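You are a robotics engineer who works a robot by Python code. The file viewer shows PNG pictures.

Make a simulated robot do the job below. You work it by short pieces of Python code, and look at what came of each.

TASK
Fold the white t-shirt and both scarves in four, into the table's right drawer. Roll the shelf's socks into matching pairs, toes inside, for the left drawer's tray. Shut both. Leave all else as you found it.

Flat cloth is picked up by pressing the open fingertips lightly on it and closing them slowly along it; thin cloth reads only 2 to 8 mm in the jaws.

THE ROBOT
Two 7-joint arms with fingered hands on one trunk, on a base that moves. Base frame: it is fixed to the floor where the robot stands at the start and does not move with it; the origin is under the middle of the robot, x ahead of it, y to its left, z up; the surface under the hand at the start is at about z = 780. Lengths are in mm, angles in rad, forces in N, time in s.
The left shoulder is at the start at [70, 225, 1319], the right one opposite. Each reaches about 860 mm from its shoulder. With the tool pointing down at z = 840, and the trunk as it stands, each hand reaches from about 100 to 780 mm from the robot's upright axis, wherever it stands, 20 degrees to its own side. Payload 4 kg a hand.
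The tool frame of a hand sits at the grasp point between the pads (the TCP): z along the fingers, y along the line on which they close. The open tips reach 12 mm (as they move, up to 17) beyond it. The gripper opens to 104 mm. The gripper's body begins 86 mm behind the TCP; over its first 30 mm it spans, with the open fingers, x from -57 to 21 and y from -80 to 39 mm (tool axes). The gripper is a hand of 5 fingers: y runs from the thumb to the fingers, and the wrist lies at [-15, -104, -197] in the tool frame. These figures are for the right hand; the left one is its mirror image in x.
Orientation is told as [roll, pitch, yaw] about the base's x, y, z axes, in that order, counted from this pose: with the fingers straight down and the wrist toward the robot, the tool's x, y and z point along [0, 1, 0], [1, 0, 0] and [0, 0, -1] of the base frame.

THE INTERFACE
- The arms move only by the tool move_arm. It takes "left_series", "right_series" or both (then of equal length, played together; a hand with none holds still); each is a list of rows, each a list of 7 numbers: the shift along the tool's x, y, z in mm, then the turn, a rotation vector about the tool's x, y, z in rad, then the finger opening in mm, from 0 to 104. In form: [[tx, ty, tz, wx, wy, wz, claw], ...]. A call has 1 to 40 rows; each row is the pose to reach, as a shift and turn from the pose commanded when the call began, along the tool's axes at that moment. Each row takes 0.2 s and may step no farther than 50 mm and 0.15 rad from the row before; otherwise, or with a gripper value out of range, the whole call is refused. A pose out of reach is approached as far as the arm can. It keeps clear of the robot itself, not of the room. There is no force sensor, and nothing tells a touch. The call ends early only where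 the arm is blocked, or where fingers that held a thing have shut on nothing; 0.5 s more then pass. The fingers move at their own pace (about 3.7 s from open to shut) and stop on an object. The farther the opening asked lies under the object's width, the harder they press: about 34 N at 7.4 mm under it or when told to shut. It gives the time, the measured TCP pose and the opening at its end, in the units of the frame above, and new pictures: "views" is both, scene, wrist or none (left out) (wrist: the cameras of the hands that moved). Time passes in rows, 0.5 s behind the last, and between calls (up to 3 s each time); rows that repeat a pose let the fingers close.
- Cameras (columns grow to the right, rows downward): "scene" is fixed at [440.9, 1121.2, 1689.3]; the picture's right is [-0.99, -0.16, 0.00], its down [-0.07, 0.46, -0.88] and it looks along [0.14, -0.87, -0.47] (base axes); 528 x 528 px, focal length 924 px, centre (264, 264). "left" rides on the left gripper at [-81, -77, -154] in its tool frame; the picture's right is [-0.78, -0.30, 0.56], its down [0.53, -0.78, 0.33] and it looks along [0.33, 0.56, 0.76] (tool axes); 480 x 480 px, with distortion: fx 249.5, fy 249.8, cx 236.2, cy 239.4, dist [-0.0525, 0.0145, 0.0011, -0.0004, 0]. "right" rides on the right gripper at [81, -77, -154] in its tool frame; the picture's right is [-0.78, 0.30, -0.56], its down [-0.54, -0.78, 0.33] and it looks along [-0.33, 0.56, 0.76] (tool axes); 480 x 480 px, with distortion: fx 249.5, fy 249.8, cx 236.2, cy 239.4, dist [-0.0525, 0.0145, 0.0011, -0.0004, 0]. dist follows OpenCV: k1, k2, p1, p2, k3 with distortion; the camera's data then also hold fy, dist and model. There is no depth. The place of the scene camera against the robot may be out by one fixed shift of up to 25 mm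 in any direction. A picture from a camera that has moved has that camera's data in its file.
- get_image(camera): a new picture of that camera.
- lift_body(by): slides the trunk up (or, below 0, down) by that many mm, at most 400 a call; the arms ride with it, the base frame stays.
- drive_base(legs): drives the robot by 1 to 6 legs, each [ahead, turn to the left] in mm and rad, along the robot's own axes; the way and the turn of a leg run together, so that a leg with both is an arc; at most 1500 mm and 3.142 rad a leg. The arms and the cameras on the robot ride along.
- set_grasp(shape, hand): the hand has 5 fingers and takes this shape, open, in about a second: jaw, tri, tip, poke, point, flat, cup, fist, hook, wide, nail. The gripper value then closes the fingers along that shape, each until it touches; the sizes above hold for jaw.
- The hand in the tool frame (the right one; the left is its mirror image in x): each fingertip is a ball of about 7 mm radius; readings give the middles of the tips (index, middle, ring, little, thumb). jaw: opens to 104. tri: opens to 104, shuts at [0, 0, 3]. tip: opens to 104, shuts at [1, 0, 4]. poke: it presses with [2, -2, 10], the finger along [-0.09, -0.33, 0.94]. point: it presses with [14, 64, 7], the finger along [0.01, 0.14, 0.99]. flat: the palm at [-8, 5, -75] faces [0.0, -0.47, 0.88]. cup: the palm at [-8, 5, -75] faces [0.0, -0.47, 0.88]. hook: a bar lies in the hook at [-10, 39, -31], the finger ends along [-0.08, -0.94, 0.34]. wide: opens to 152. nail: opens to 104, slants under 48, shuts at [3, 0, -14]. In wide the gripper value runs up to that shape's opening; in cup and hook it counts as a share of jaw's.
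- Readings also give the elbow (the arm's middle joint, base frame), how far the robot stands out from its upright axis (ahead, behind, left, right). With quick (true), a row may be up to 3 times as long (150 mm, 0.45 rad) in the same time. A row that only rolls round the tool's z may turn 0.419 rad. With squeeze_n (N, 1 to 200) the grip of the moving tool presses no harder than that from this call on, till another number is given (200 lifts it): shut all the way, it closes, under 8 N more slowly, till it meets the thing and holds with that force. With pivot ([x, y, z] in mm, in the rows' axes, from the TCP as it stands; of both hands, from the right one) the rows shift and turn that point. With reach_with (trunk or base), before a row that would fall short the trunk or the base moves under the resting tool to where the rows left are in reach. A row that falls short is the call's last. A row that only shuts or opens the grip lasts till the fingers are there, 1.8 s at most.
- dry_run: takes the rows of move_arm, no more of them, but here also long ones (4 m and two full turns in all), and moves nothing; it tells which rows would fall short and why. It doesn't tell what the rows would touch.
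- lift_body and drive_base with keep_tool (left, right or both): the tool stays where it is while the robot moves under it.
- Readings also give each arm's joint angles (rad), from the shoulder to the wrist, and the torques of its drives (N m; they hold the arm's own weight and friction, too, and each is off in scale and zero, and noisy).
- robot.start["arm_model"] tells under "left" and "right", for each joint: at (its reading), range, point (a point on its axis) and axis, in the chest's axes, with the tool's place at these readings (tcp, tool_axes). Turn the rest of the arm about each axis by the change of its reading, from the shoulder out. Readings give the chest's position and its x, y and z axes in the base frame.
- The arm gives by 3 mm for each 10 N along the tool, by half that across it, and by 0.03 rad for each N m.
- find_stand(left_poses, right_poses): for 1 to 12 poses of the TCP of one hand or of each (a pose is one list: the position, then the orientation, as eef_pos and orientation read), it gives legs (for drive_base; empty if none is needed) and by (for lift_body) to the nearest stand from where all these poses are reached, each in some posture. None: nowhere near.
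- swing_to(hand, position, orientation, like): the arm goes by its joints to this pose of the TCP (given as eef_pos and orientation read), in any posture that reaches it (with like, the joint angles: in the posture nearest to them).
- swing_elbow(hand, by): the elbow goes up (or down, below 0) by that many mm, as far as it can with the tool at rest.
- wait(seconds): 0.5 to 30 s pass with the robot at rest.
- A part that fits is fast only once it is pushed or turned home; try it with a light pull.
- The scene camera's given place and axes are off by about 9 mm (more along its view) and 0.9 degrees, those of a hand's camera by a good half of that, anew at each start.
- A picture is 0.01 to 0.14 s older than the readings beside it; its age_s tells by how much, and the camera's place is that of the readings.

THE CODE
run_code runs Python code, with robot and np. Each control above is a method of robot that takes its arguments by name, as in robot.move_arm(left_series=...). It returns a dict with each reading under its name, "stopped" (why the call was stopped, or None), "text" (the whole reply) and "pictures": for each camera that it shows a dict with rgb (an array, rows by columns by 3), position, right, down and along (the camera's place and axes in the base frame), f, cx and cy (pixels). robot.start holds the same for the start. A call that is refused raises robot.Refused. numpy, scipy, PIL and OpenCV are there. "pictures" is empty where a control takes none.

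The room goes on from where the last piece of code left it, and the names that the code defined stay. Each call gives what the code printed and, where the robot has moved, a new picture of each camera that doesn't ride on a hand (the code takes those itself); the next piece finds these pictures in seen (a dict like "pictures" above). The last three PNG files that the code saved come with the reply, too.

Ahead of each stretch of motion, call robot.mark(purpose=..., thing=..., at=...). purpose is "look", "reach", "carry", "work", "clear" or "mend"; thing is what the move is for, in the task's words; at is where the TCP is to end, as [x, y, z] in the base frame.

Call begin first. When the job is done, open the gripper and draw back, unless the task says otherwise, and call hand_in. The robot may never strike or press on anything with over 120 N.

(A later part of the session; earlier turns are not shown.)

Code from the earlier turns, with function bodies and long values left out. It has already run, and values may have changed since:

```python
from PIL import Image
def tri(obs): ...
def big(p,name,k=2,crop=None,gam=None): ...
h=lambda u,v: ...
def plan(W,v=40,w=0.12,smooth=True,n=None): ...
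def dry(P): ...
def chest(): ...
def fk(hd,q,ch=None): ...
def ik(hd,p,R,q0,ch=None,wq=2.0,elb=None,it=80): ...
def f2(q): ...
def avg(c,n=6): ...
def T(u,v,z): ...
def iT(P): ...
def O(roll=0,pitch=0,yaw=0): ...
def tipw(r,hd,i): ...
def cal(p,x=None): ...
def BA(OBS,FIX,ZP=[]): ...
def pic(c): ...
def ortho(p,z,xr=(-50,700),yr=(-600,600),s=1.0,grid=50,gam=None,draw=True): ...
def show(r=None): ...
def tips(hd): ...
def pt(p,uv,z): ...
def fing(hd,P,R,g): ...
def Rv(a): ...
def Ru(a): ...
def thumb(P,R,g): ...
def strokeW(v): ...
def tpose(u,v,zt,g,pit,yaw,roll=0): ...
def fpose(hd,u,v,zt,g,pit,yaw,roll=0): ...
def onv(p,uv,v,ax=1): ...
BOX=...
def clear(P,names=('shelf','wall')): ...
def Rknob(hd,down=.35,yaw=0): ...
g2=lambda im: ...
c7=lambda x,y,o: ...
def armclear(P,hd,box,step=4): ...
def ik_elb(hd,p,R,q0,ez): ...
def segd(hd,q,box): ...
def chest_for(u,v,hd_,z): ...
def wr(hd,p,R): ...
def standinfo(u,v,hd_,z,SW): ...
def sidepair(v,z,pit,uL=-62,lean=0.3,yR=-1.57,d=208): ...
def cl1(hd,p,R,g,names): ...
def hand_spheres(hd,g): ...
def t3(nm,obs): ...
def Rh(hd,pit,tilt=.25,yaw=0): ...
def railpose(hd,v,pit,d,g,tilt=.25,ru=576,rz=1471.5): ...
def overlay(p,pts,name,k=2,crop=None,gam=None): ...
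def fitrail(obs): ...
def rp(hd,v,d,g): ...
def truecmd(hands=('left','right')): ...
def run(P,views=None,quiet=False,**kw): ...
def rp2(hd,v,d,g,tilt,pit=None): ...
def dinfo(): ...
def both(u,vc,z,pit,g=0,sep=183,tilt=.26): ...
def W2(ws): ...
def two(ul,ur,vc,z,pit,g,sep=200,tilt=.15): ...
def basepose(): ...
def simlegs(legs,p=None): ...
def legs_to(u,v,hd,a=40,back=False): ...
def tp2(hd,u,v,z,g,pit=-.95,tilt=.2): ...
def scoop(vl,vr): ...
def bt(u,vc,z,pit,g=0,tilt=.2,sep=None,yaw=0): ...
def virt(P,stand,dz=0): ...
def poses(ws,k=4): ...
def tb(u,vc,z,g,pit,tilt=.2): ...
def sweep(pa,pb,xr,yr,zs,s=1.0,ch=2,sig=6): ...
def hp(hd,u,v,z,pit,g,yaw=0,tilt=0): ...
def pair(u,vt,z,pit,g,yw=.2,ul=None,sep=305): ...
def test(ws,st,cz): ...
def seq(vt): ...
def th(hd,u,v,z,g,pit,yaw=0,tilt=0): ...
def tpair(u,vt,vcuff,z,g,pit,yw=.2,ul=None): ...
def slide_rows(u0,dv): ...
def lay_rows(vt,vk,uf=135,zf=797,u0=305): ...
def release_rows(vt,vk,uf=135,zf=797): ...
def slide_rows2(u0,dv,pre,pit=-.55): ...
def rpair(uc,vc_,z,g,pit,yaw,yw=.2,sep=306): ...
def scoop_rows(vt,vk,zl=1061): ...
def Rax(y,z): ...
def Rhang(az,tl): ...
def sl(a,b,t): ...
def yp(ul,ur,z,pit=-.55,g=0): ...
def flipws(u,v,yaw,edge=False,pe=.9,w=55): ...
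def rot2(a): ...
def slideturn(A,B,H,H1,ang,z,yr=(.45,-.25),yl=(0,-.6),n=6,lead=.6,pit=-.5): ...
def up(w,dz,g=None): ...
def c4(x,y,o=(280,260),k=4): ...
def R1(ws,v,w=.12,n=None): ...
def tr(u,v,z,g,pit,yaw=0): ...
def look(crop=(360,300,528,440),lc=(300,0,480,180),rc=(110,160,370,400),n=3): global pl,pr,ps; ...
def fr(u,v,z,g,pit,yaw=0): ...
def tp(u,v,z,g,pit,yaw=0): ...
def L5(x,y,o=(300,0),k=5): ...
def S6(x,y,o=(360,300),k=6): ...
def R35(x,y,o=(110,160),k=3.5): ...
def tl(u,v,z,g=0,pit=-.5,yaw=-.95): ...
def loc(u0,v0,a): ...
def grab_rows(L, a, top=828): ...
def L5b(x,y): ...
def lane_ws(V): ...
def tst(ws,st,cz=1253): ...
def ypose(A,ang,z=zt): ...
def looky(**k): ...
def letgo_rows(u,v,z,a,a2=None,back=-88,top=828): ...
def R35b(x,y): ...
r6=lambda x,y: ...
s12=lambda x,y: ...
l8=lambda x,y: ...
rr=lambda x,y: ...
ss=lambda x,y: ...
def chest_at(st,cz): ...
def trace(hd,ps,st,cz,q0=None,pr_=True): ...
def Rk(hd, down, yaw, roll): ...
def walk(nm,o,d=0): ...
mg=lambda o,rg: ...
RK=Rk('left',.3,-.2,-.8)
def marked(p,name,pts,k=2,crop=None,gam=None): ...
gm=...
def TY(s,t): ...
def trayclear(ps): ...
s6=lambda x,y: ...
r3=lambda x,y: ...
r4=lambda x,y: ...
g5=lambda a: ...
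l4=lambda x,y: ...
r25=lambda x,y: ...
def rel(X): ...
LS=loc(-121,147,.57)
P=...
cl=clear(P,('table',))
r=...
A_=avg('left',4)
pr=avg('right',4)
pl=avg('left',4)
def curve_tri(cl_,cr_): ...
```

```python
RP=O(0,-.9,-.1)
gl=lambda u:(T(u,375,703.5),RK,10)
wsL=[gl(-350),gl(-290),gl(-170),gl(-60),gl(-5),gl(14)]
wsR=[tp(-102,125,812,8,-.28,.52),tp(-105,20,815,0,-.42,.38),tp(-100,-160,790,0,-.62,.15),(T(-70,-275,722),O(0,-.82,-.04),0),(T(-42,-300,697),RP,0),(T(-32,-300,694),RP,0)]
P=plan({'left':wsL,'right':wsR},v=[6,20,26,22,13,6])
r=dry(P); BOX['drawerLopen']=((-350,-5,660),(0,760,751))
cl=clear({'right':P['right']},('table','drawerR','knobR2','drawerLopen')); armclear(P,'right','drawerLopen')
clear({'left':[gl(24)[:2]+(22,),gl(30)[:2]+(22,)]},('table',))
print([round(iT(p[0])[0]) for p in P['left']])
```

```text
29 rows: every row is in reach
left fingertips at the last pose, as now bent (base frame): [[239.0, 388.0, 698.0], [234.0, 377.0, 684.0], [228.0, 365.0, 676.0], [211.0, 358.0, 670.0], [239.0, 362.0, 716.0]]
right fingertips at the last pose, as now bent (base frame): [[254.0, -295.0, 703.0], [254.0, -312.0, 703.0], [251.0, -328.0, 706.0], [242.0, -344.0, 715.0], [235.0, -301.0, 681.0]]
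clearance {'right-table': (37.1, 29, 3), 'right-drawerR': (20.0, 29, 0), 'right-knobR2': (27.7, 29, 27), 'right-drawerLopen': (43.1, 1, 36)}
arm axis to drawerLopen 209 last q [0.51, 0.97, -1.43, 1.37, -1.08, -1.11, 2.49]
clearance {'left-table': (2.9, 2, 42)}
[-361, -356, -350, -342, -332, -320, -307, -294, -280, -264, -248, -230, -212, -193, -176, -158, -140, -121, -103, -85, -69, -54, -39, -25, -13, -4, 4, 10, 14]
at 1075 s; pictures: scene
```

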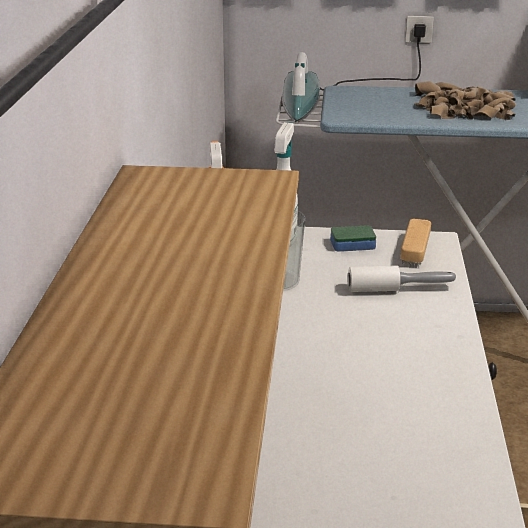

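```python
PA={k:v[:15] for k,v in P.items()}; PB={k:v[15:] for k,v in P.items()}
robot.mark(purpose='work',thing='left drawer',at=[float(x) for x in T(24,375,704)])
r=run(PA,views='wrist')
pl,pr=r['pictures']['left'],r['pictures']['right']; big(pl,'l.png',2,gam=gm); big(pr,'r.png',2,gam=gm)
```

```text
left uvz [-175.7  373.2  704.9] cmd [-175.5  375.   703.5] rpy [-1.16, 0.76, 1.66] open 21.7 elbow [-672.1  327.   827. ] q [-0.13, 0.18, -0.11, 1.75, -0.18, -0.79, 2.58]
right uvz [-100.4 -152.2  791.5] cmd [-100.7 -153.1  791.7] rpy [0.0, -0.61, 0.16] open 0.0 elbow [-414.5 -438.8 1025.1] q [0.6, 1.14, -1.35, 2.06, -0.56, -0.97, 1.81]
t 1079.3 base uv [-668.2   39.4] hd 0.182 chest z 1153.7 out [560.0, 270.0, 320.0, 610.0]
at 1079 s; pictures: scene, l.png, r.png
```

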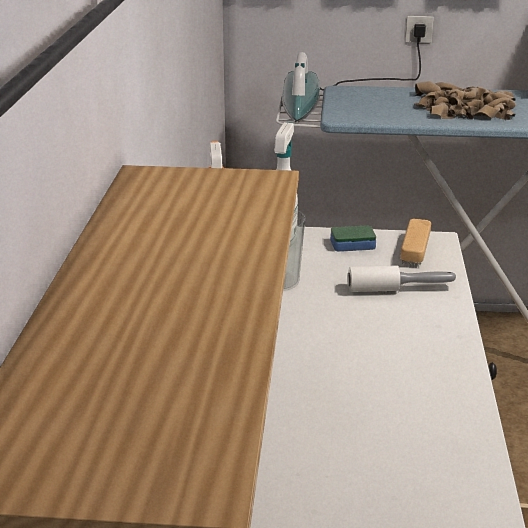

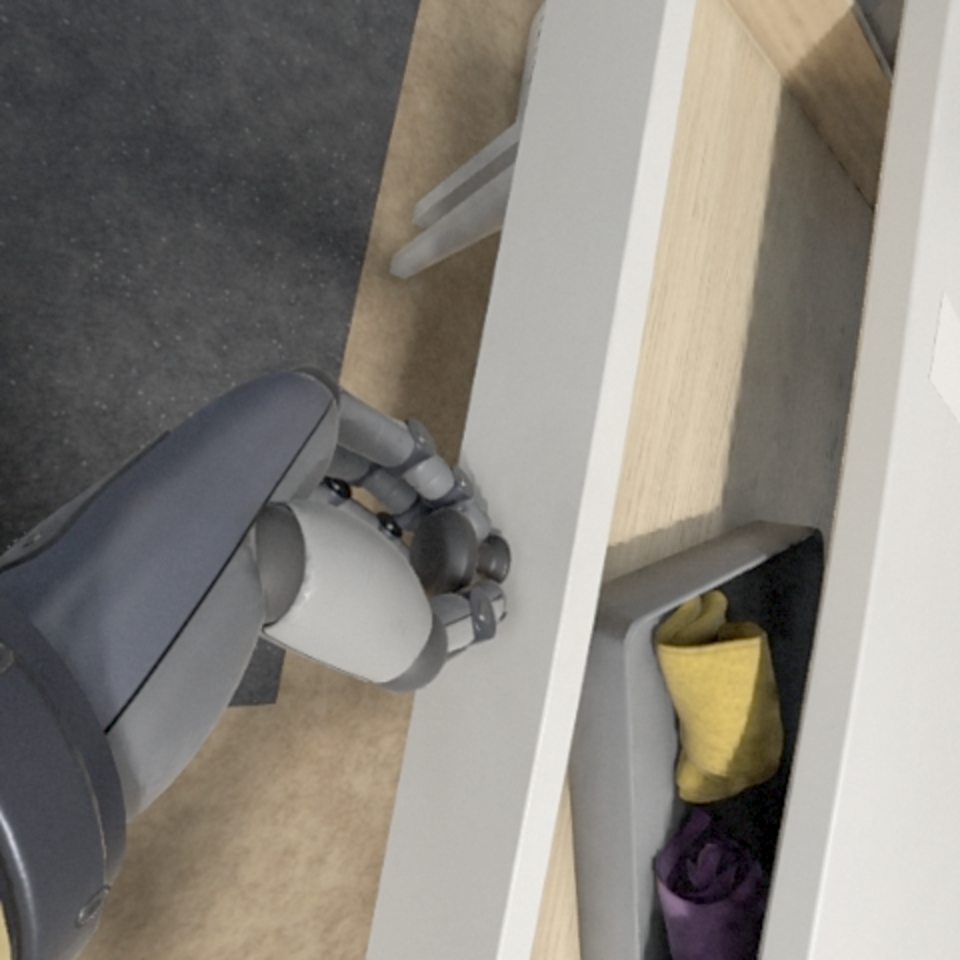

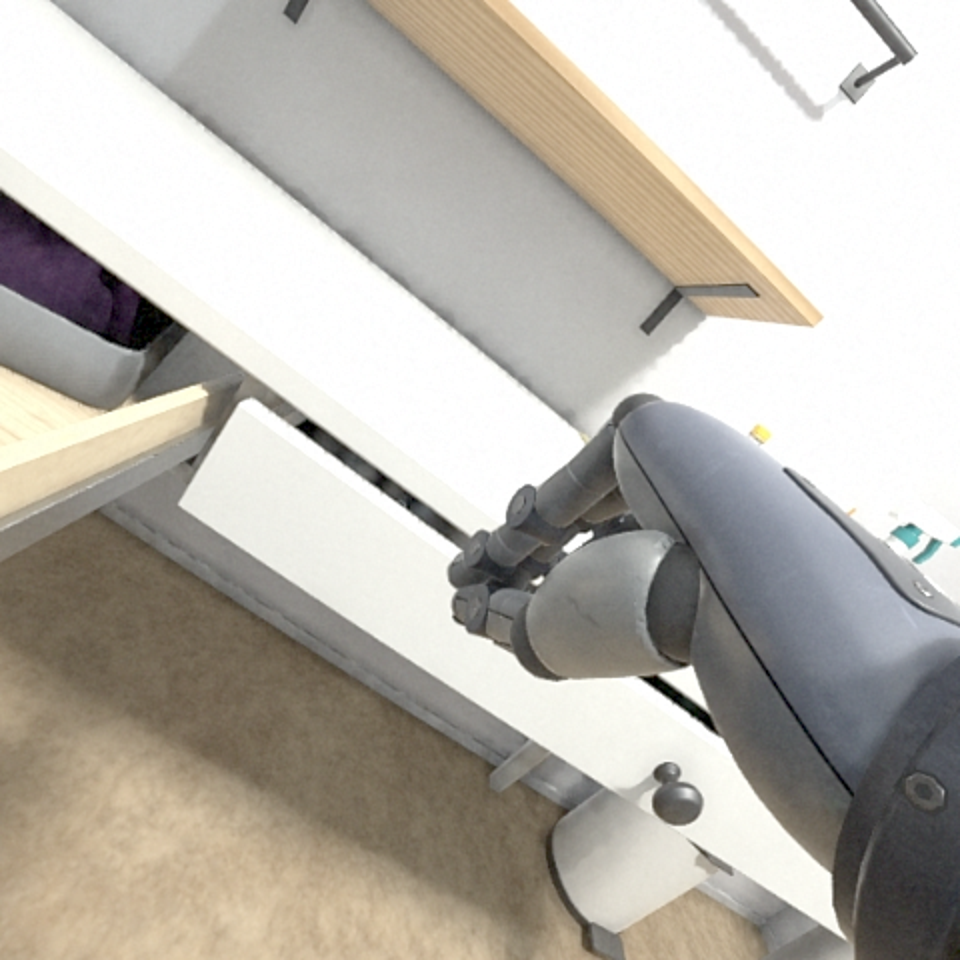

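```python
wsL=[gl(-60),gl(-5),gl(14),gl(25)]
wsR=[(T(-70,-275,722),O(0,-.82,-.04),0),(T(-45,-300,697),RP,0),(T(-34,-300,694),RP,0),(T(-24,-300,694),RP,0)]
P=plan({'left':wsL,'right':wsR},v=[22,13,6,3.5])
r=dry(P); cl=clear({'right':P['right']},('table','drawerR','knobR2'))
if 'short' not in r['text']:
    r=run(P)
    pl,pr=avg('left',3),avg('right',3); big(pl,'l.png',2,gam=gm); big(pr,'r.png',2)
    print(tips('left')); print(tips('right'))
```

```text
18 rows: every row is in reach
left fingertips at the last pose, as now bent (base frame): [[250.0, 389.0, 698.0], [245.0, 378.0, 684.0], [239.0, 365.0, 676.0], [222.0, 359.0, 669.0], [250.0, 363.0, 716.0]]
right fingertips at the last pose, as now bent (base frame): [[255.0, -294.0, 694.0], [254.0, -312.0, 694.0], [253.0, -328.0, 697.0], [243.0, -342.0, 707.0], [247.0, -301.0, 686.0]]
clearance {'right-table': (29.9, 18, 4), 'right-drawerR': (12.0, 18, 0), 'right-knobR2': (25.3, 18, 27)}
left uvz [ 24.5 374.1 705. ] cmd [ 25.  375.  703.5] rpy [-1.16, 0.76, 1.66] open 21.7 elbow [-466.6  313.3  873. ] q [0.51, 0.03, -0.14, 0.95, -0.27, -0.64, 2.59]
right uvz [ -24.1 -299.1  694.2] cmd [ -24. -300.  694.] rpy [0.0, -0.9, -0.1] open 0.0 elbow [-420.9 -404.2  964. ] q [0.43, 0.95, -1.29, 1.34, -1.13, -1.04, 2.47]
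t 1086.3 base uv [-668.2   39.3] hd 0.182 chest z 1153.3 out [760.0, 270.0, 310.0, 570.0]
[[ 27.4 389.1 697. ]
 [ 22.3 377.6 685.2]
 [ 14.3 364.6 676.7]
 [ -1.6 359.9 669.6]
 [ 26.6 363.  714.4]]
[[ -19.6 -292.8  693.4]
 [ -21.1 -310.6  692.9]
 [ -23.4 -326.   696.7]
 [ -34.2 -340.2  706.5]
 [ -26.1 -299.9  686.3]]
at 1087 s; pictures: scene, l.png, r.png
```

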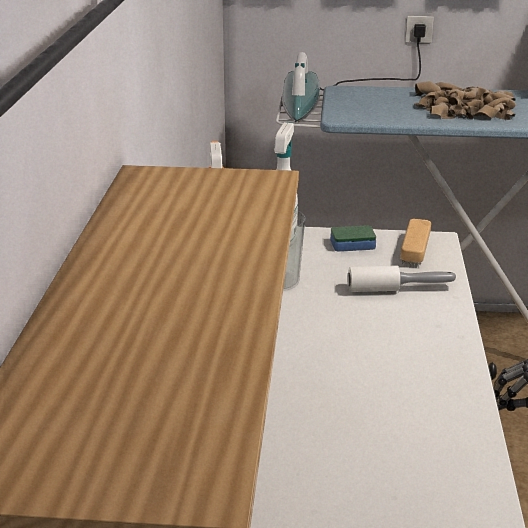

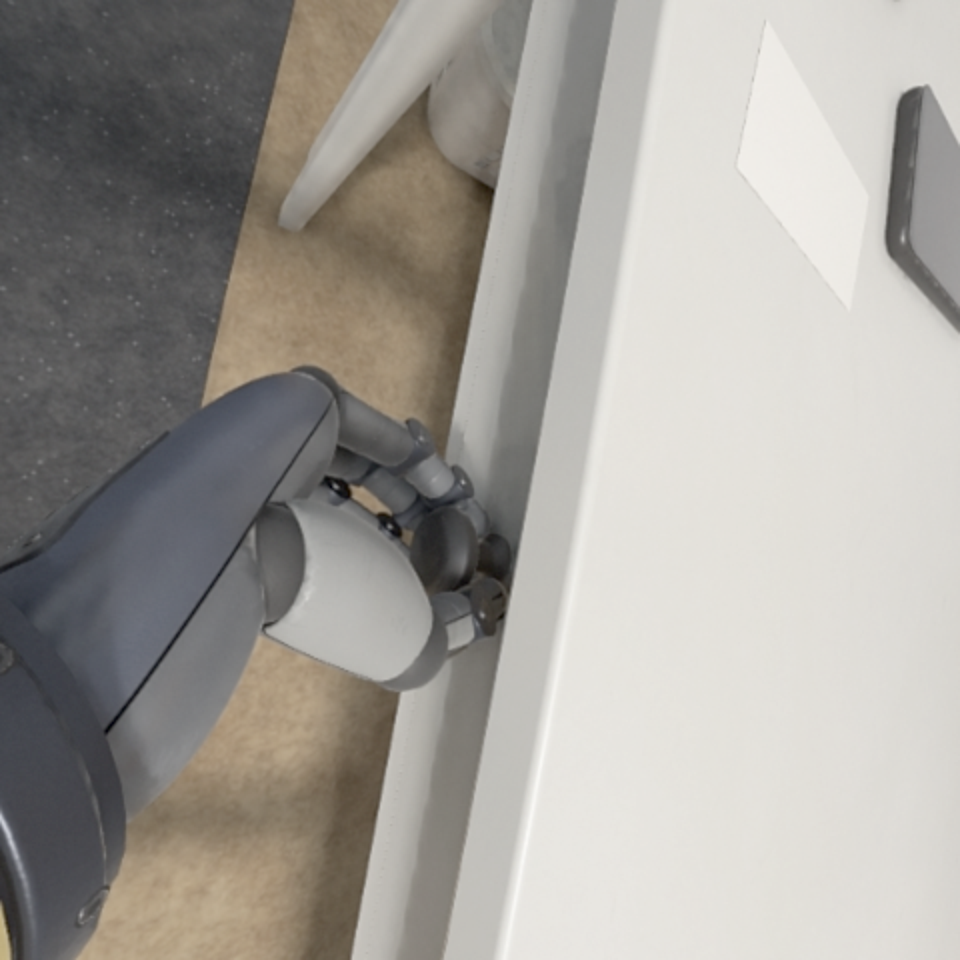

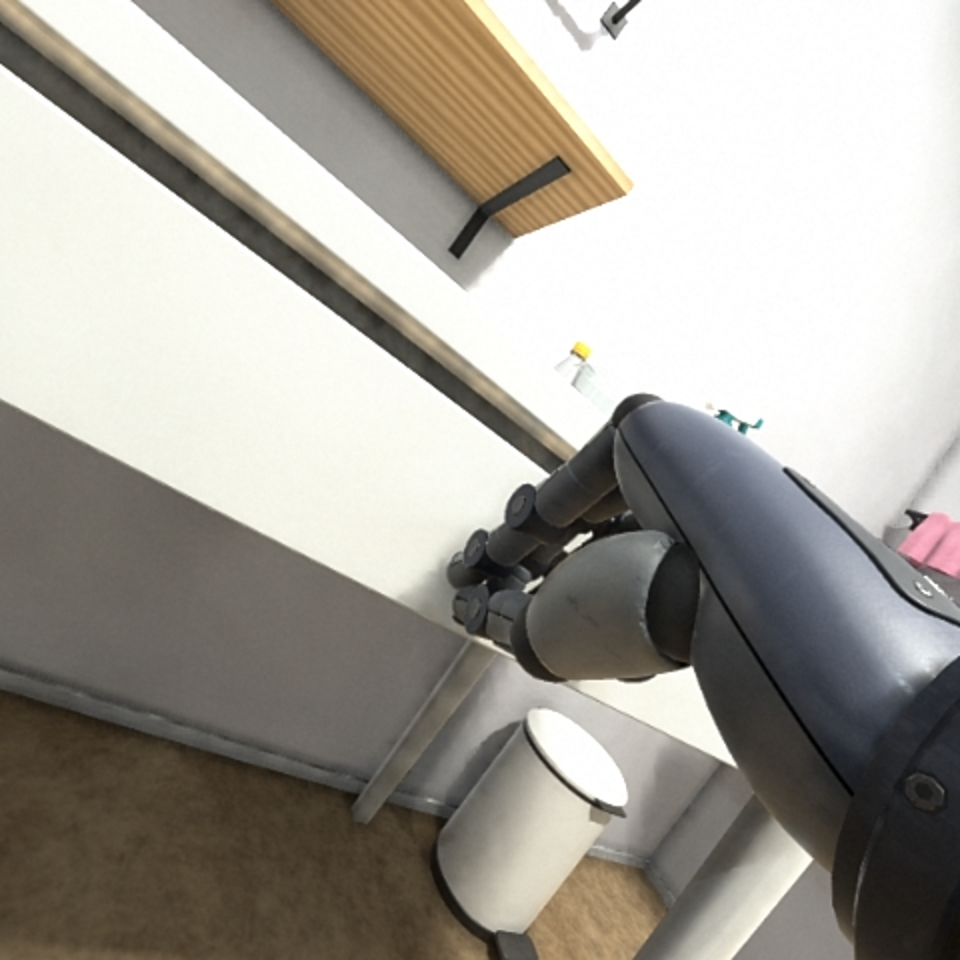

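```python
for u,z,g in[(25,703.5,46),(23,702.5,46),(22,702.5,46)]: clear({'left':[(T(u,375.5,z),RK,g)]},('table','drawerL'))
for u in(22,26,30): clear({'right':[(T(u,-300,z),RP,0) for z in(694,)]},('table',))
clear({'right':[(T(28,-300,690),O(0,-1.0,-.1),0)]},('table',))
# where do the right drawer's lower edge and face lie
for xy in[(0,400),(200,500),(380,595)]:
    p_=cal(pr); print([pt(pr,h(*xy),z).round().tolist() for z in(660,665,670)])
```

```text
clearance {'left-table': (2.7, 1, 40), 'left-drawerL': (-3.0, 1, 36)}
clearance {'left-table': (4.4, 1, 40), 'left-drawerL': (-1.0, 1, 36)}
clearance {'left-table': (4.8, 1, 40), 'left-drawerL': (0.0, 1, 36)}
clearance {'right-table': (-2.6, 1, 6)}
clearance {'right-table': (-6.6, 1, 6)}
clearance {'right-table': (-9.2, 1, 6)}
clearance {'right-table': (0.9, 1, 6)}
[[13.0, -140.0, 660.0], [-1.0, -144.0, 665.0], [-14.0, -148.0, 670.0]]
[[16.0, -207.0, 660.0], [2.0, -206.0, 665.0], [-12.0, -206.0, 670.0]]
[[12.0, -288.0, 660.0], [-1.0, -282.0, 665.0], [-15.0, -276.0, 670.0]]
at 1087 s; pictures: none, as the robot has not moved
```

```python
RP2=O(0,-1.12,-.1)
wsR=[(T(-14,-300,691),RP2,0),(T(10,-300,690),RP2,0),(T(27,-300,690),RP2,0)]
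wsL=[(T(25,375.3,703.2),RK,30),(T(24,375.8,702.6),RK,46),(T(22,376,702.5),RK,47)]
P=plan({'left':wsL,'right':wsR},v=[6,5,3.5],n=[3,0,0])
r=dry(P); cl=clear(P,('table','knobR2'))
if 'short' not in r['text'] and cl['right-table'][0]>4:
    robot.mark(purpose='work',thing='right drawer',at=[float(x) for x in T(26,-300,690)])
    r=run(P)
    pl,pr=avg('left',3),avg('right',3); big(pl,'l.png',2,gam=gm); big(pr,'r.png',2)
    print(tips('left')); print(tips('right'))
```

```text
13 rows: every row is in reach
left fingertips at the last pose, as now bent (base frame): [[247.0, 391.0, 696.0], [242.0, 379.0, 683.0], [236.0, 366.0, 675.0], [219.0, 359.0, 669.0], [247.0, 365.0, 714.0]]
right fingertips at the last pose, as now bent (base frame): [[305.0, -291.0, 691.0], [305.0, -308.0, 691.0], [303.0, -324.0, 694.0], [292.0, -338.0, 701.0], [300.0, -298.0, 682.0]]
clearance {'left-table': (3.9, 8, 40), 'left-knobR2': (672.8, 1, 53), 'right-table': (9.5, 13, 5), 'right-knobR2': (23.5, 13, 29), 'hands': (469.8, 1)}
left uvz [ 22.5 374.5 703.9] cmd [ 22.  376.  702.5] rpy [-1.16, 0.76, 1.66] open 47.5 elbow [-468.4  315.5  871. ] q [0.5, 0.04, -0.14, 0.96, -0.25, -0.64, 2.57]
right uvz [  27.2 -298.9  690.5] cmd [  27. -300.  690.] rpy [-0.0, -1.12, -0.1] open 0.0 elbow [-391.  -340.3  924. ] q [0.51, 0.7, -1.3, 0.88, -1.4, -1.14, 2.76]
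t 1093.2 base uv [-668.2   39.3] hd 0.182 chest z 1153.3 out [760.0, 270.0, 310.0, 520.0]
[[ 26.4 399.8 686.2]
 [ 20.3 388.1 675. ]
 [ 12.4 377.6 664.2]
 [ -5.2 372.2 655.7]
 [ 28.1 350.4 725.5]]
[[  32.4 -293.2  690. ]
 [  30.3 -310.4  690.1]
 [  27.3 -325.8  693.7]
 [  14.5 -339.8  701.1]
 [  25.4 -299.9  683.3]]
at 1093 s; pictures: scene, l.png, r.png
```

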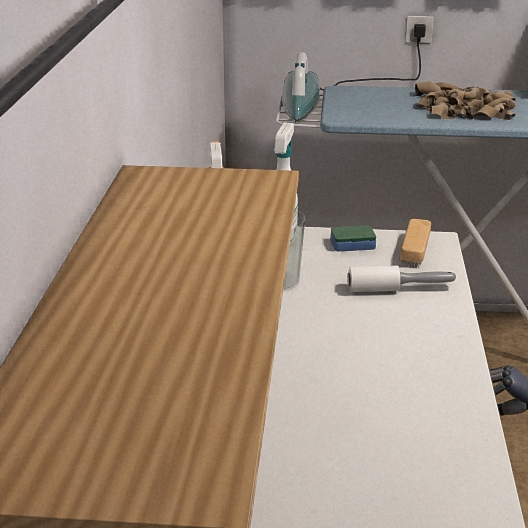

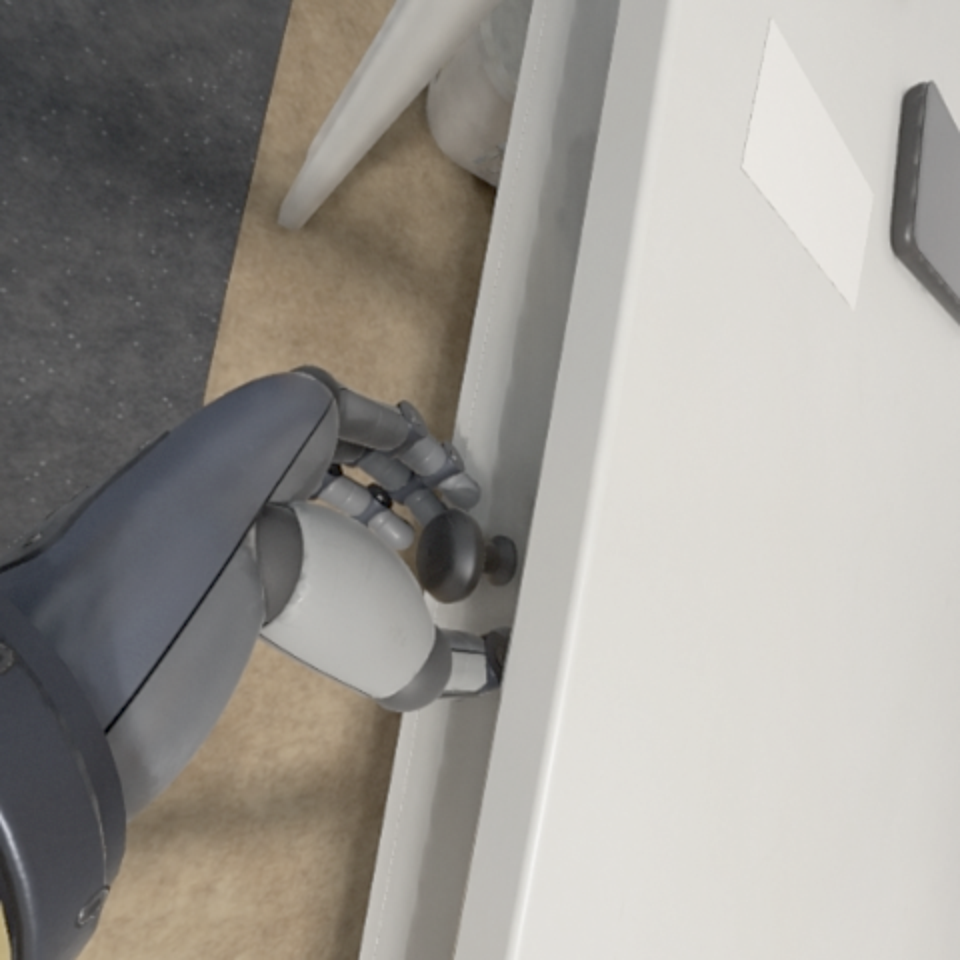

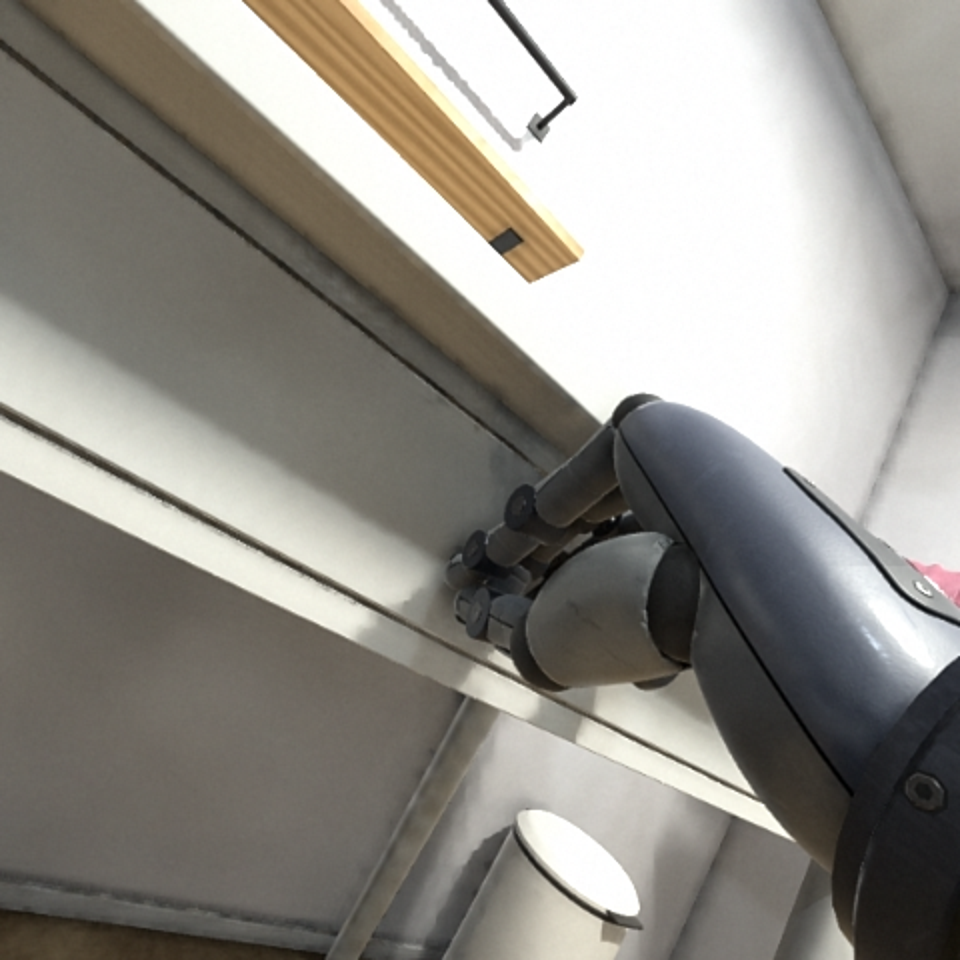

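```python
P=R1([(T(31.5,-300,689.5),RP2,0)],[2.3])
r=dry(P); cl=clear(P,('table',))
if 'short' not in r['text']:
    r=run(P); print(tips('right'))
    pr=avg('right',3); big(pr,'r.png',2)
```

```text
2 rows: every row is in reach
right fingertips at the last pose, as now bent (base frame): [[309.0, -289.0, 689.0], [309.0, -307.0, 690.0], [307.0, -323.0, 693.0], [296.0, -338.0, 701.0], [304.0, -297.0, 683.0]]
clearance {'right-table': (6.8, 2, 6)}
left uvz [ 22.2 374.7 703.9] cmd [ 22.  376.  702.5] rpy [-1.16, 0.76, 1.66] open 46.0 elbow [-468.4  315.5  871. ] q [0.5, 0.04, -0.14, 0.96, -0.25, -0.64, 2.57]
right uvz [  30.2 -299.1  690.7] cmd [  31.5 -300.   689.5] rpy [-0.0, -1.12, -0.1] open 0.0 elbow [-389.8 -338.4  923. ] q [0.52, 0.7, -1.3, 0.86, -1.4, -1.13, 2.76]
t 1093.9 base uv [-668.2   39.3] hd 0.182 chest z 1153.4 out [760.0, 270.0, 310.0, 510.0]
[[  34.3 -293.1  690. ]
 [  33.3 -310.5  690.3]
 [  30.3 -325.9  693.9]
 [  17.5 -339.9  701.3]
 [  28.8 -300.8  684. ]]
at 1094 s; pictures: scene, r.png
```

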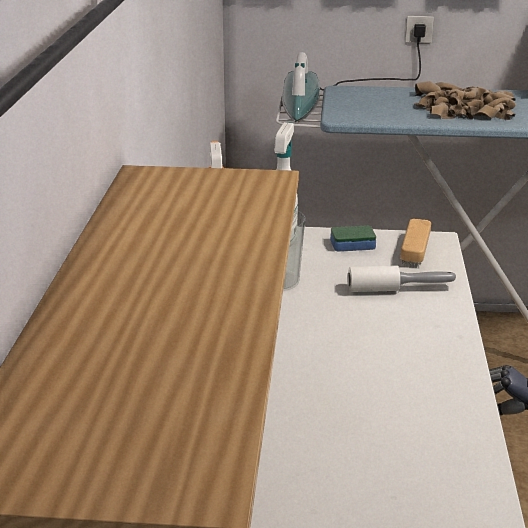

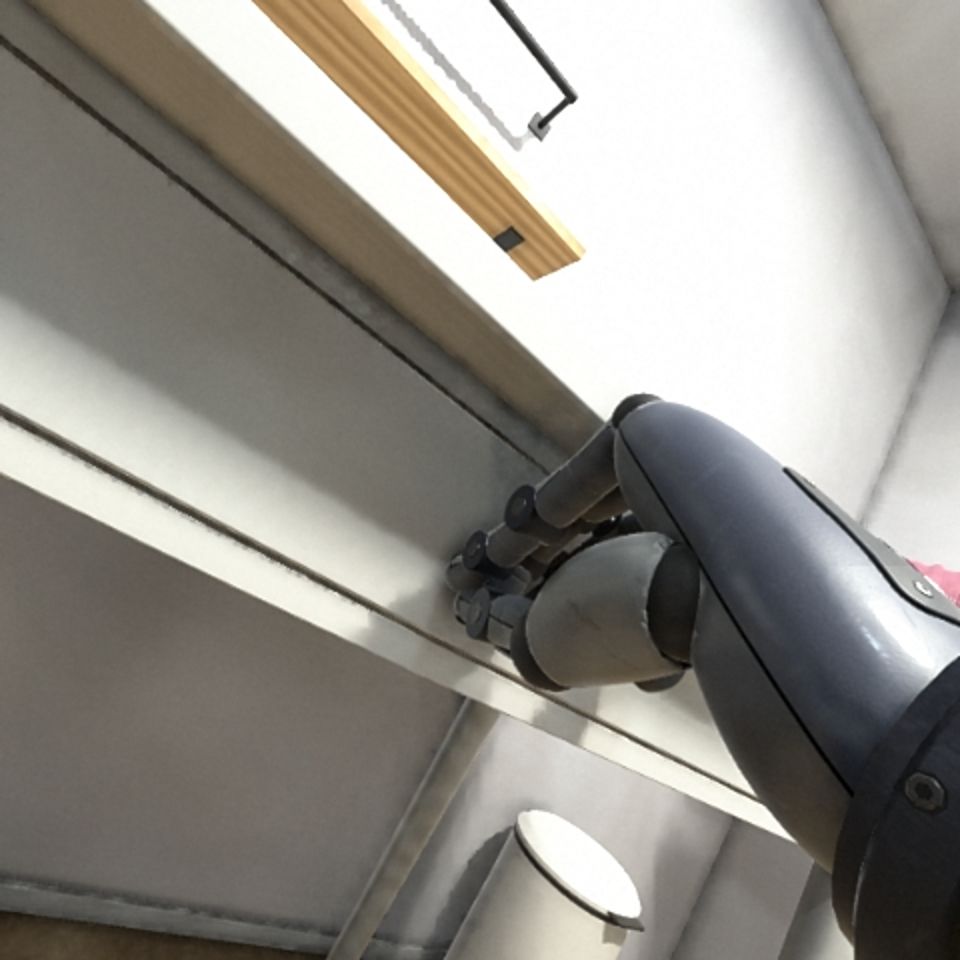

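```python
wsL=[(T(-15,376,703),RK,48),(T(-60,376,708),RK,62),(T(-170,365,760),RK,90)]
wsR=[(T(-8,-300,690),RP2,8),(T(-55,-296,696),O(0,-1.05,-.05),40),(T(-170,-260,760),O(0,-.8,.2),90)]
P=plan({'left':wsL,'right':wsR},v=[9,14,16])
r=dry(P); cl=clear(P,('table','knobR2'))
if 'short' not in r['text']:
    robot.mark(purpose='clear',thing='both drawers',at=[float(x) for x in P['right'][-1][0]])
    r=run(P)
    pl,pr=avg('left',3),avg('right',3); marked(pl,'l.png',[(16.2,377.4,702.9)]); big(pr,'r.png',2)
```

```text
17 rows: every row is in reach
left fingertips at the last pose, as now bent (base frame): [[55.0, 376.0, 743.0], [51.0, 364.0, 731.0], [43.0, 353.0, 721.0], [26.0, 346.0, 713.0], [60.0, 328.0, 781.0]]
right fingertips at the last pose, as now bent (base frame): [[102.0, -264.0, 759.0], [108.0, -281.0, 759.0], [112.0, -297.0, 763.0], [108.0, -313.0, 773.0], [98.0, -275.0, 754.0]]
clearance {'left-table': (7.1, 1, 39), 'left-knobR2': (675.3, 1, 53), 'right-table': (10.1, 1, 5), 'right-knobR2': (22.6, 3, 29), 'hands': (463.6, 17)}
left uvz [-169.9  364.9  761. ] cmd [-170.  365.  760.] rpy [-1.16, 0.76, 1.66] open 90.4 elbow [-664.   328.4  826. ] q [-0.1, 0.18, -0.11, 1.92, -0.14, -0.98, 2.52]
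right uvz [-170.8 -260.   760.4] cmd [-170. -260.  760.] rpy [0.0, -0.8, 0.2] open 88.0 elbow [-473.6 -477.4 1067. ] q [0.28, 1.36, -1.39, 1.96, -1.25, -1.07, 2.43]
t 1097.8 base uv [-668.2   39.3] hd 0.182 chest z 1153.3 out [570.0, 270.0, 320.0, 640.0]
at 1098 s; pictures: scene, l.png, r.png
```

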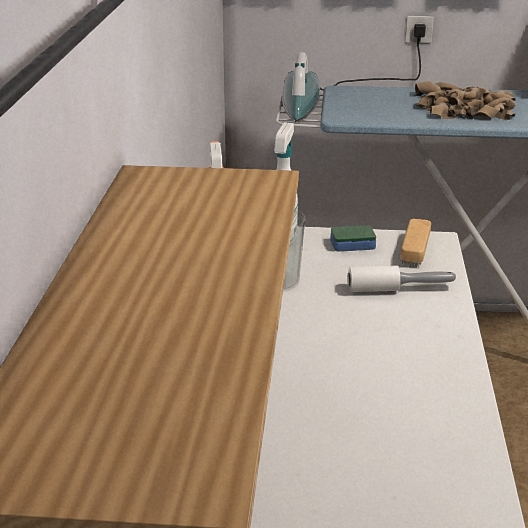

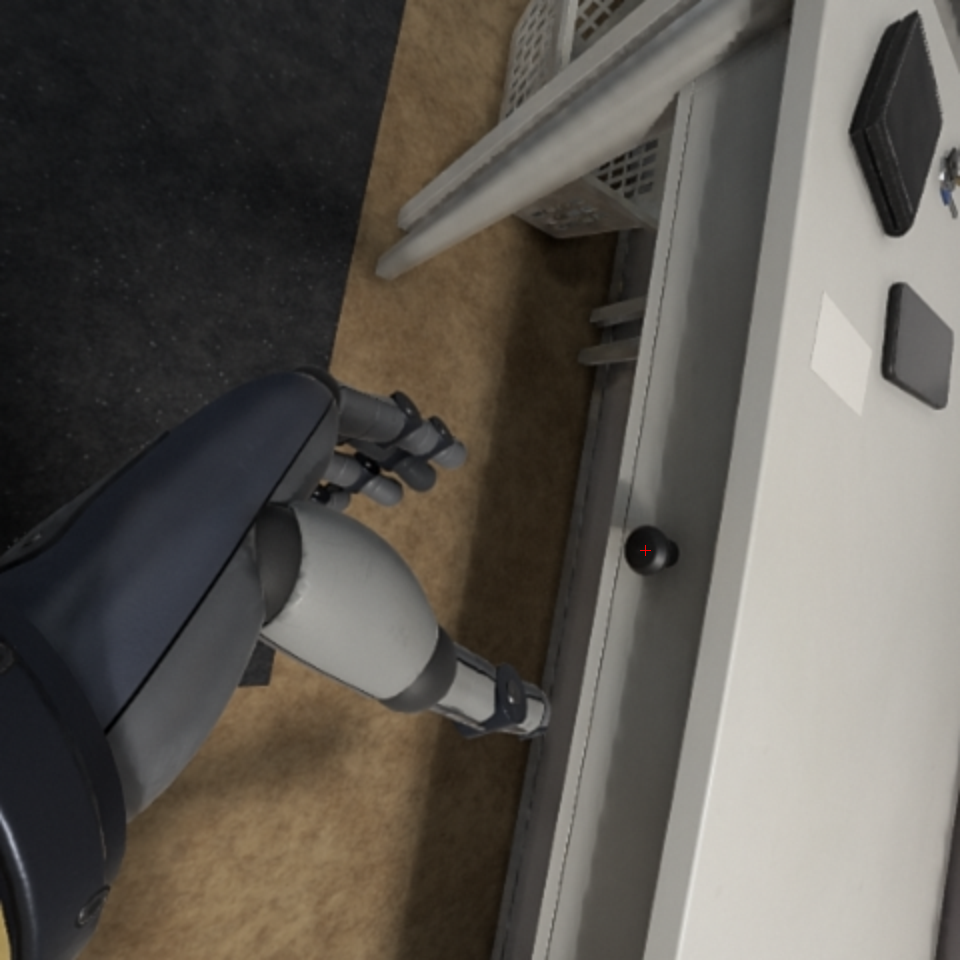

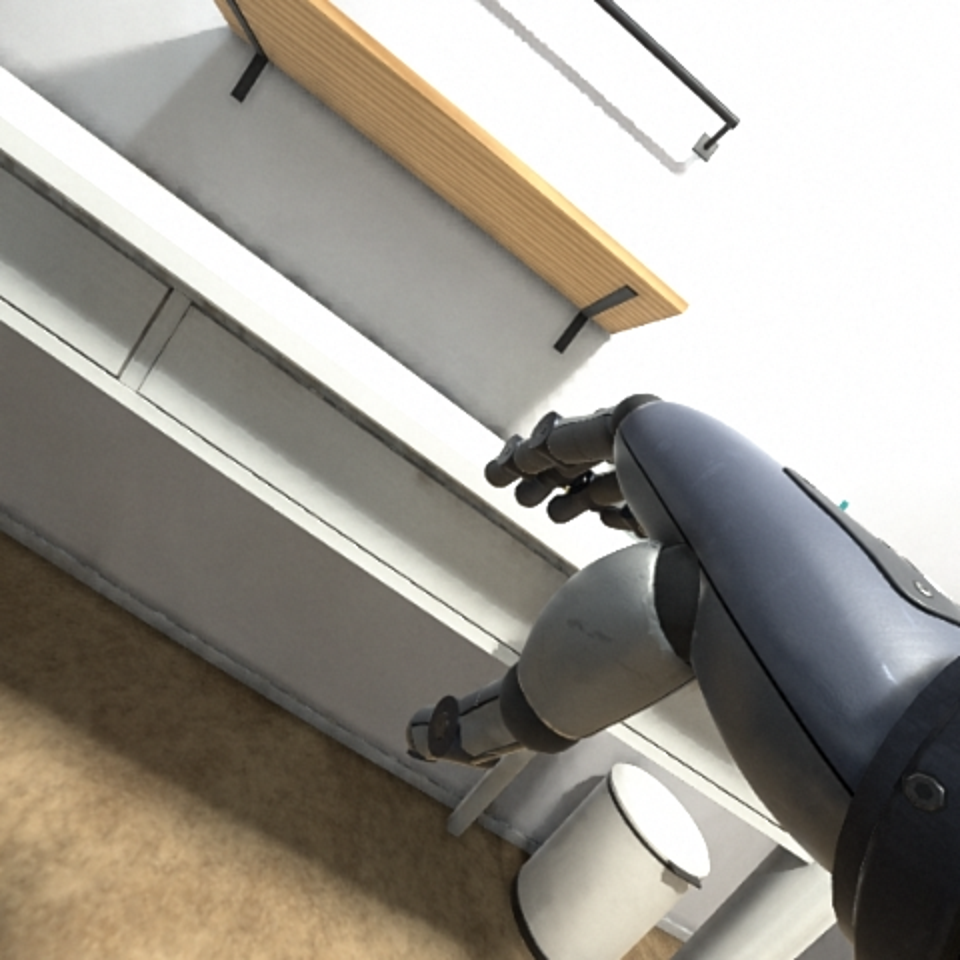

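```python
ps=avg('scene',3); s0=robot.start['pictures']['scene']['rgb']
M=Image.new('RGB',(1056,528)); M.paste(Image.fromarray(s0),(0,0)); M.paste(Image.fromarray(ps['rgb']),(528,0)); M.resize((1584,792),Image.BICUBIC).save('m.png')
big(pr,'r.png',7,crop=(20,120,140,230))
```

```text
at 1098 s; pictures: m.png, r.png
```

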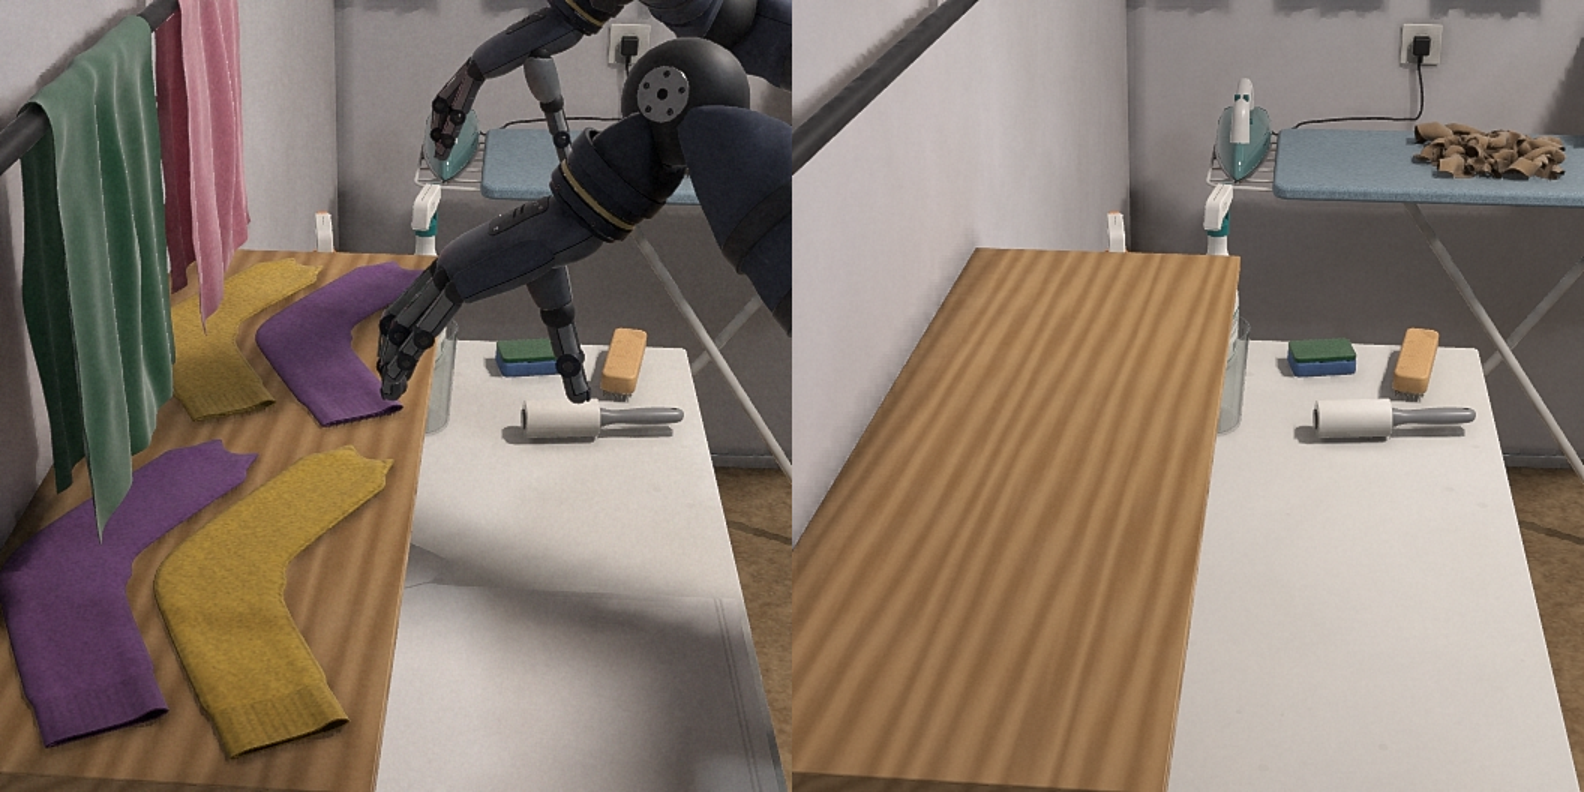

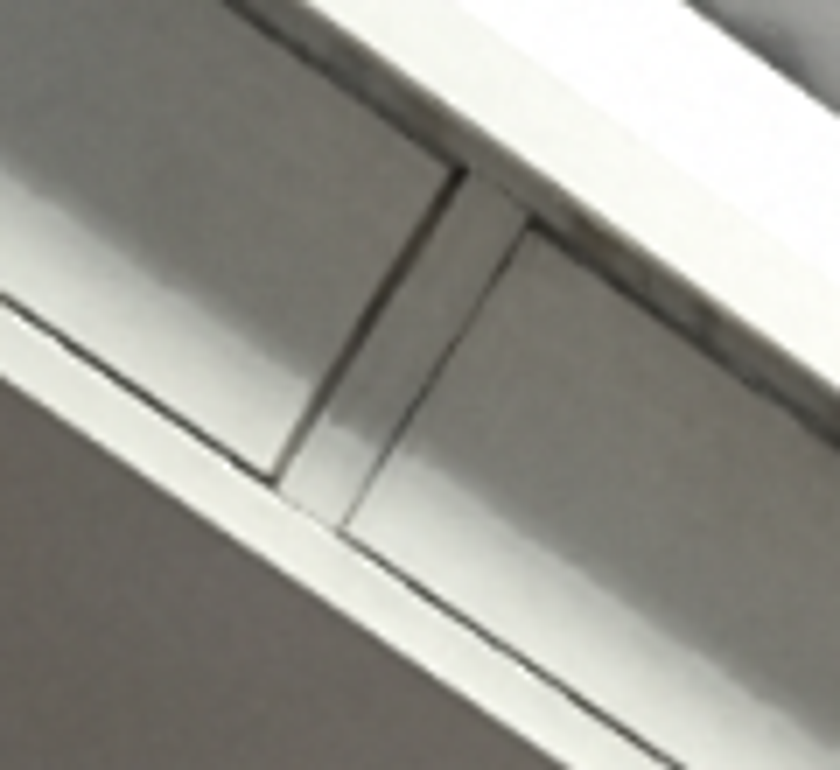

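Request:
hand_in()

```text
Handed in.
```

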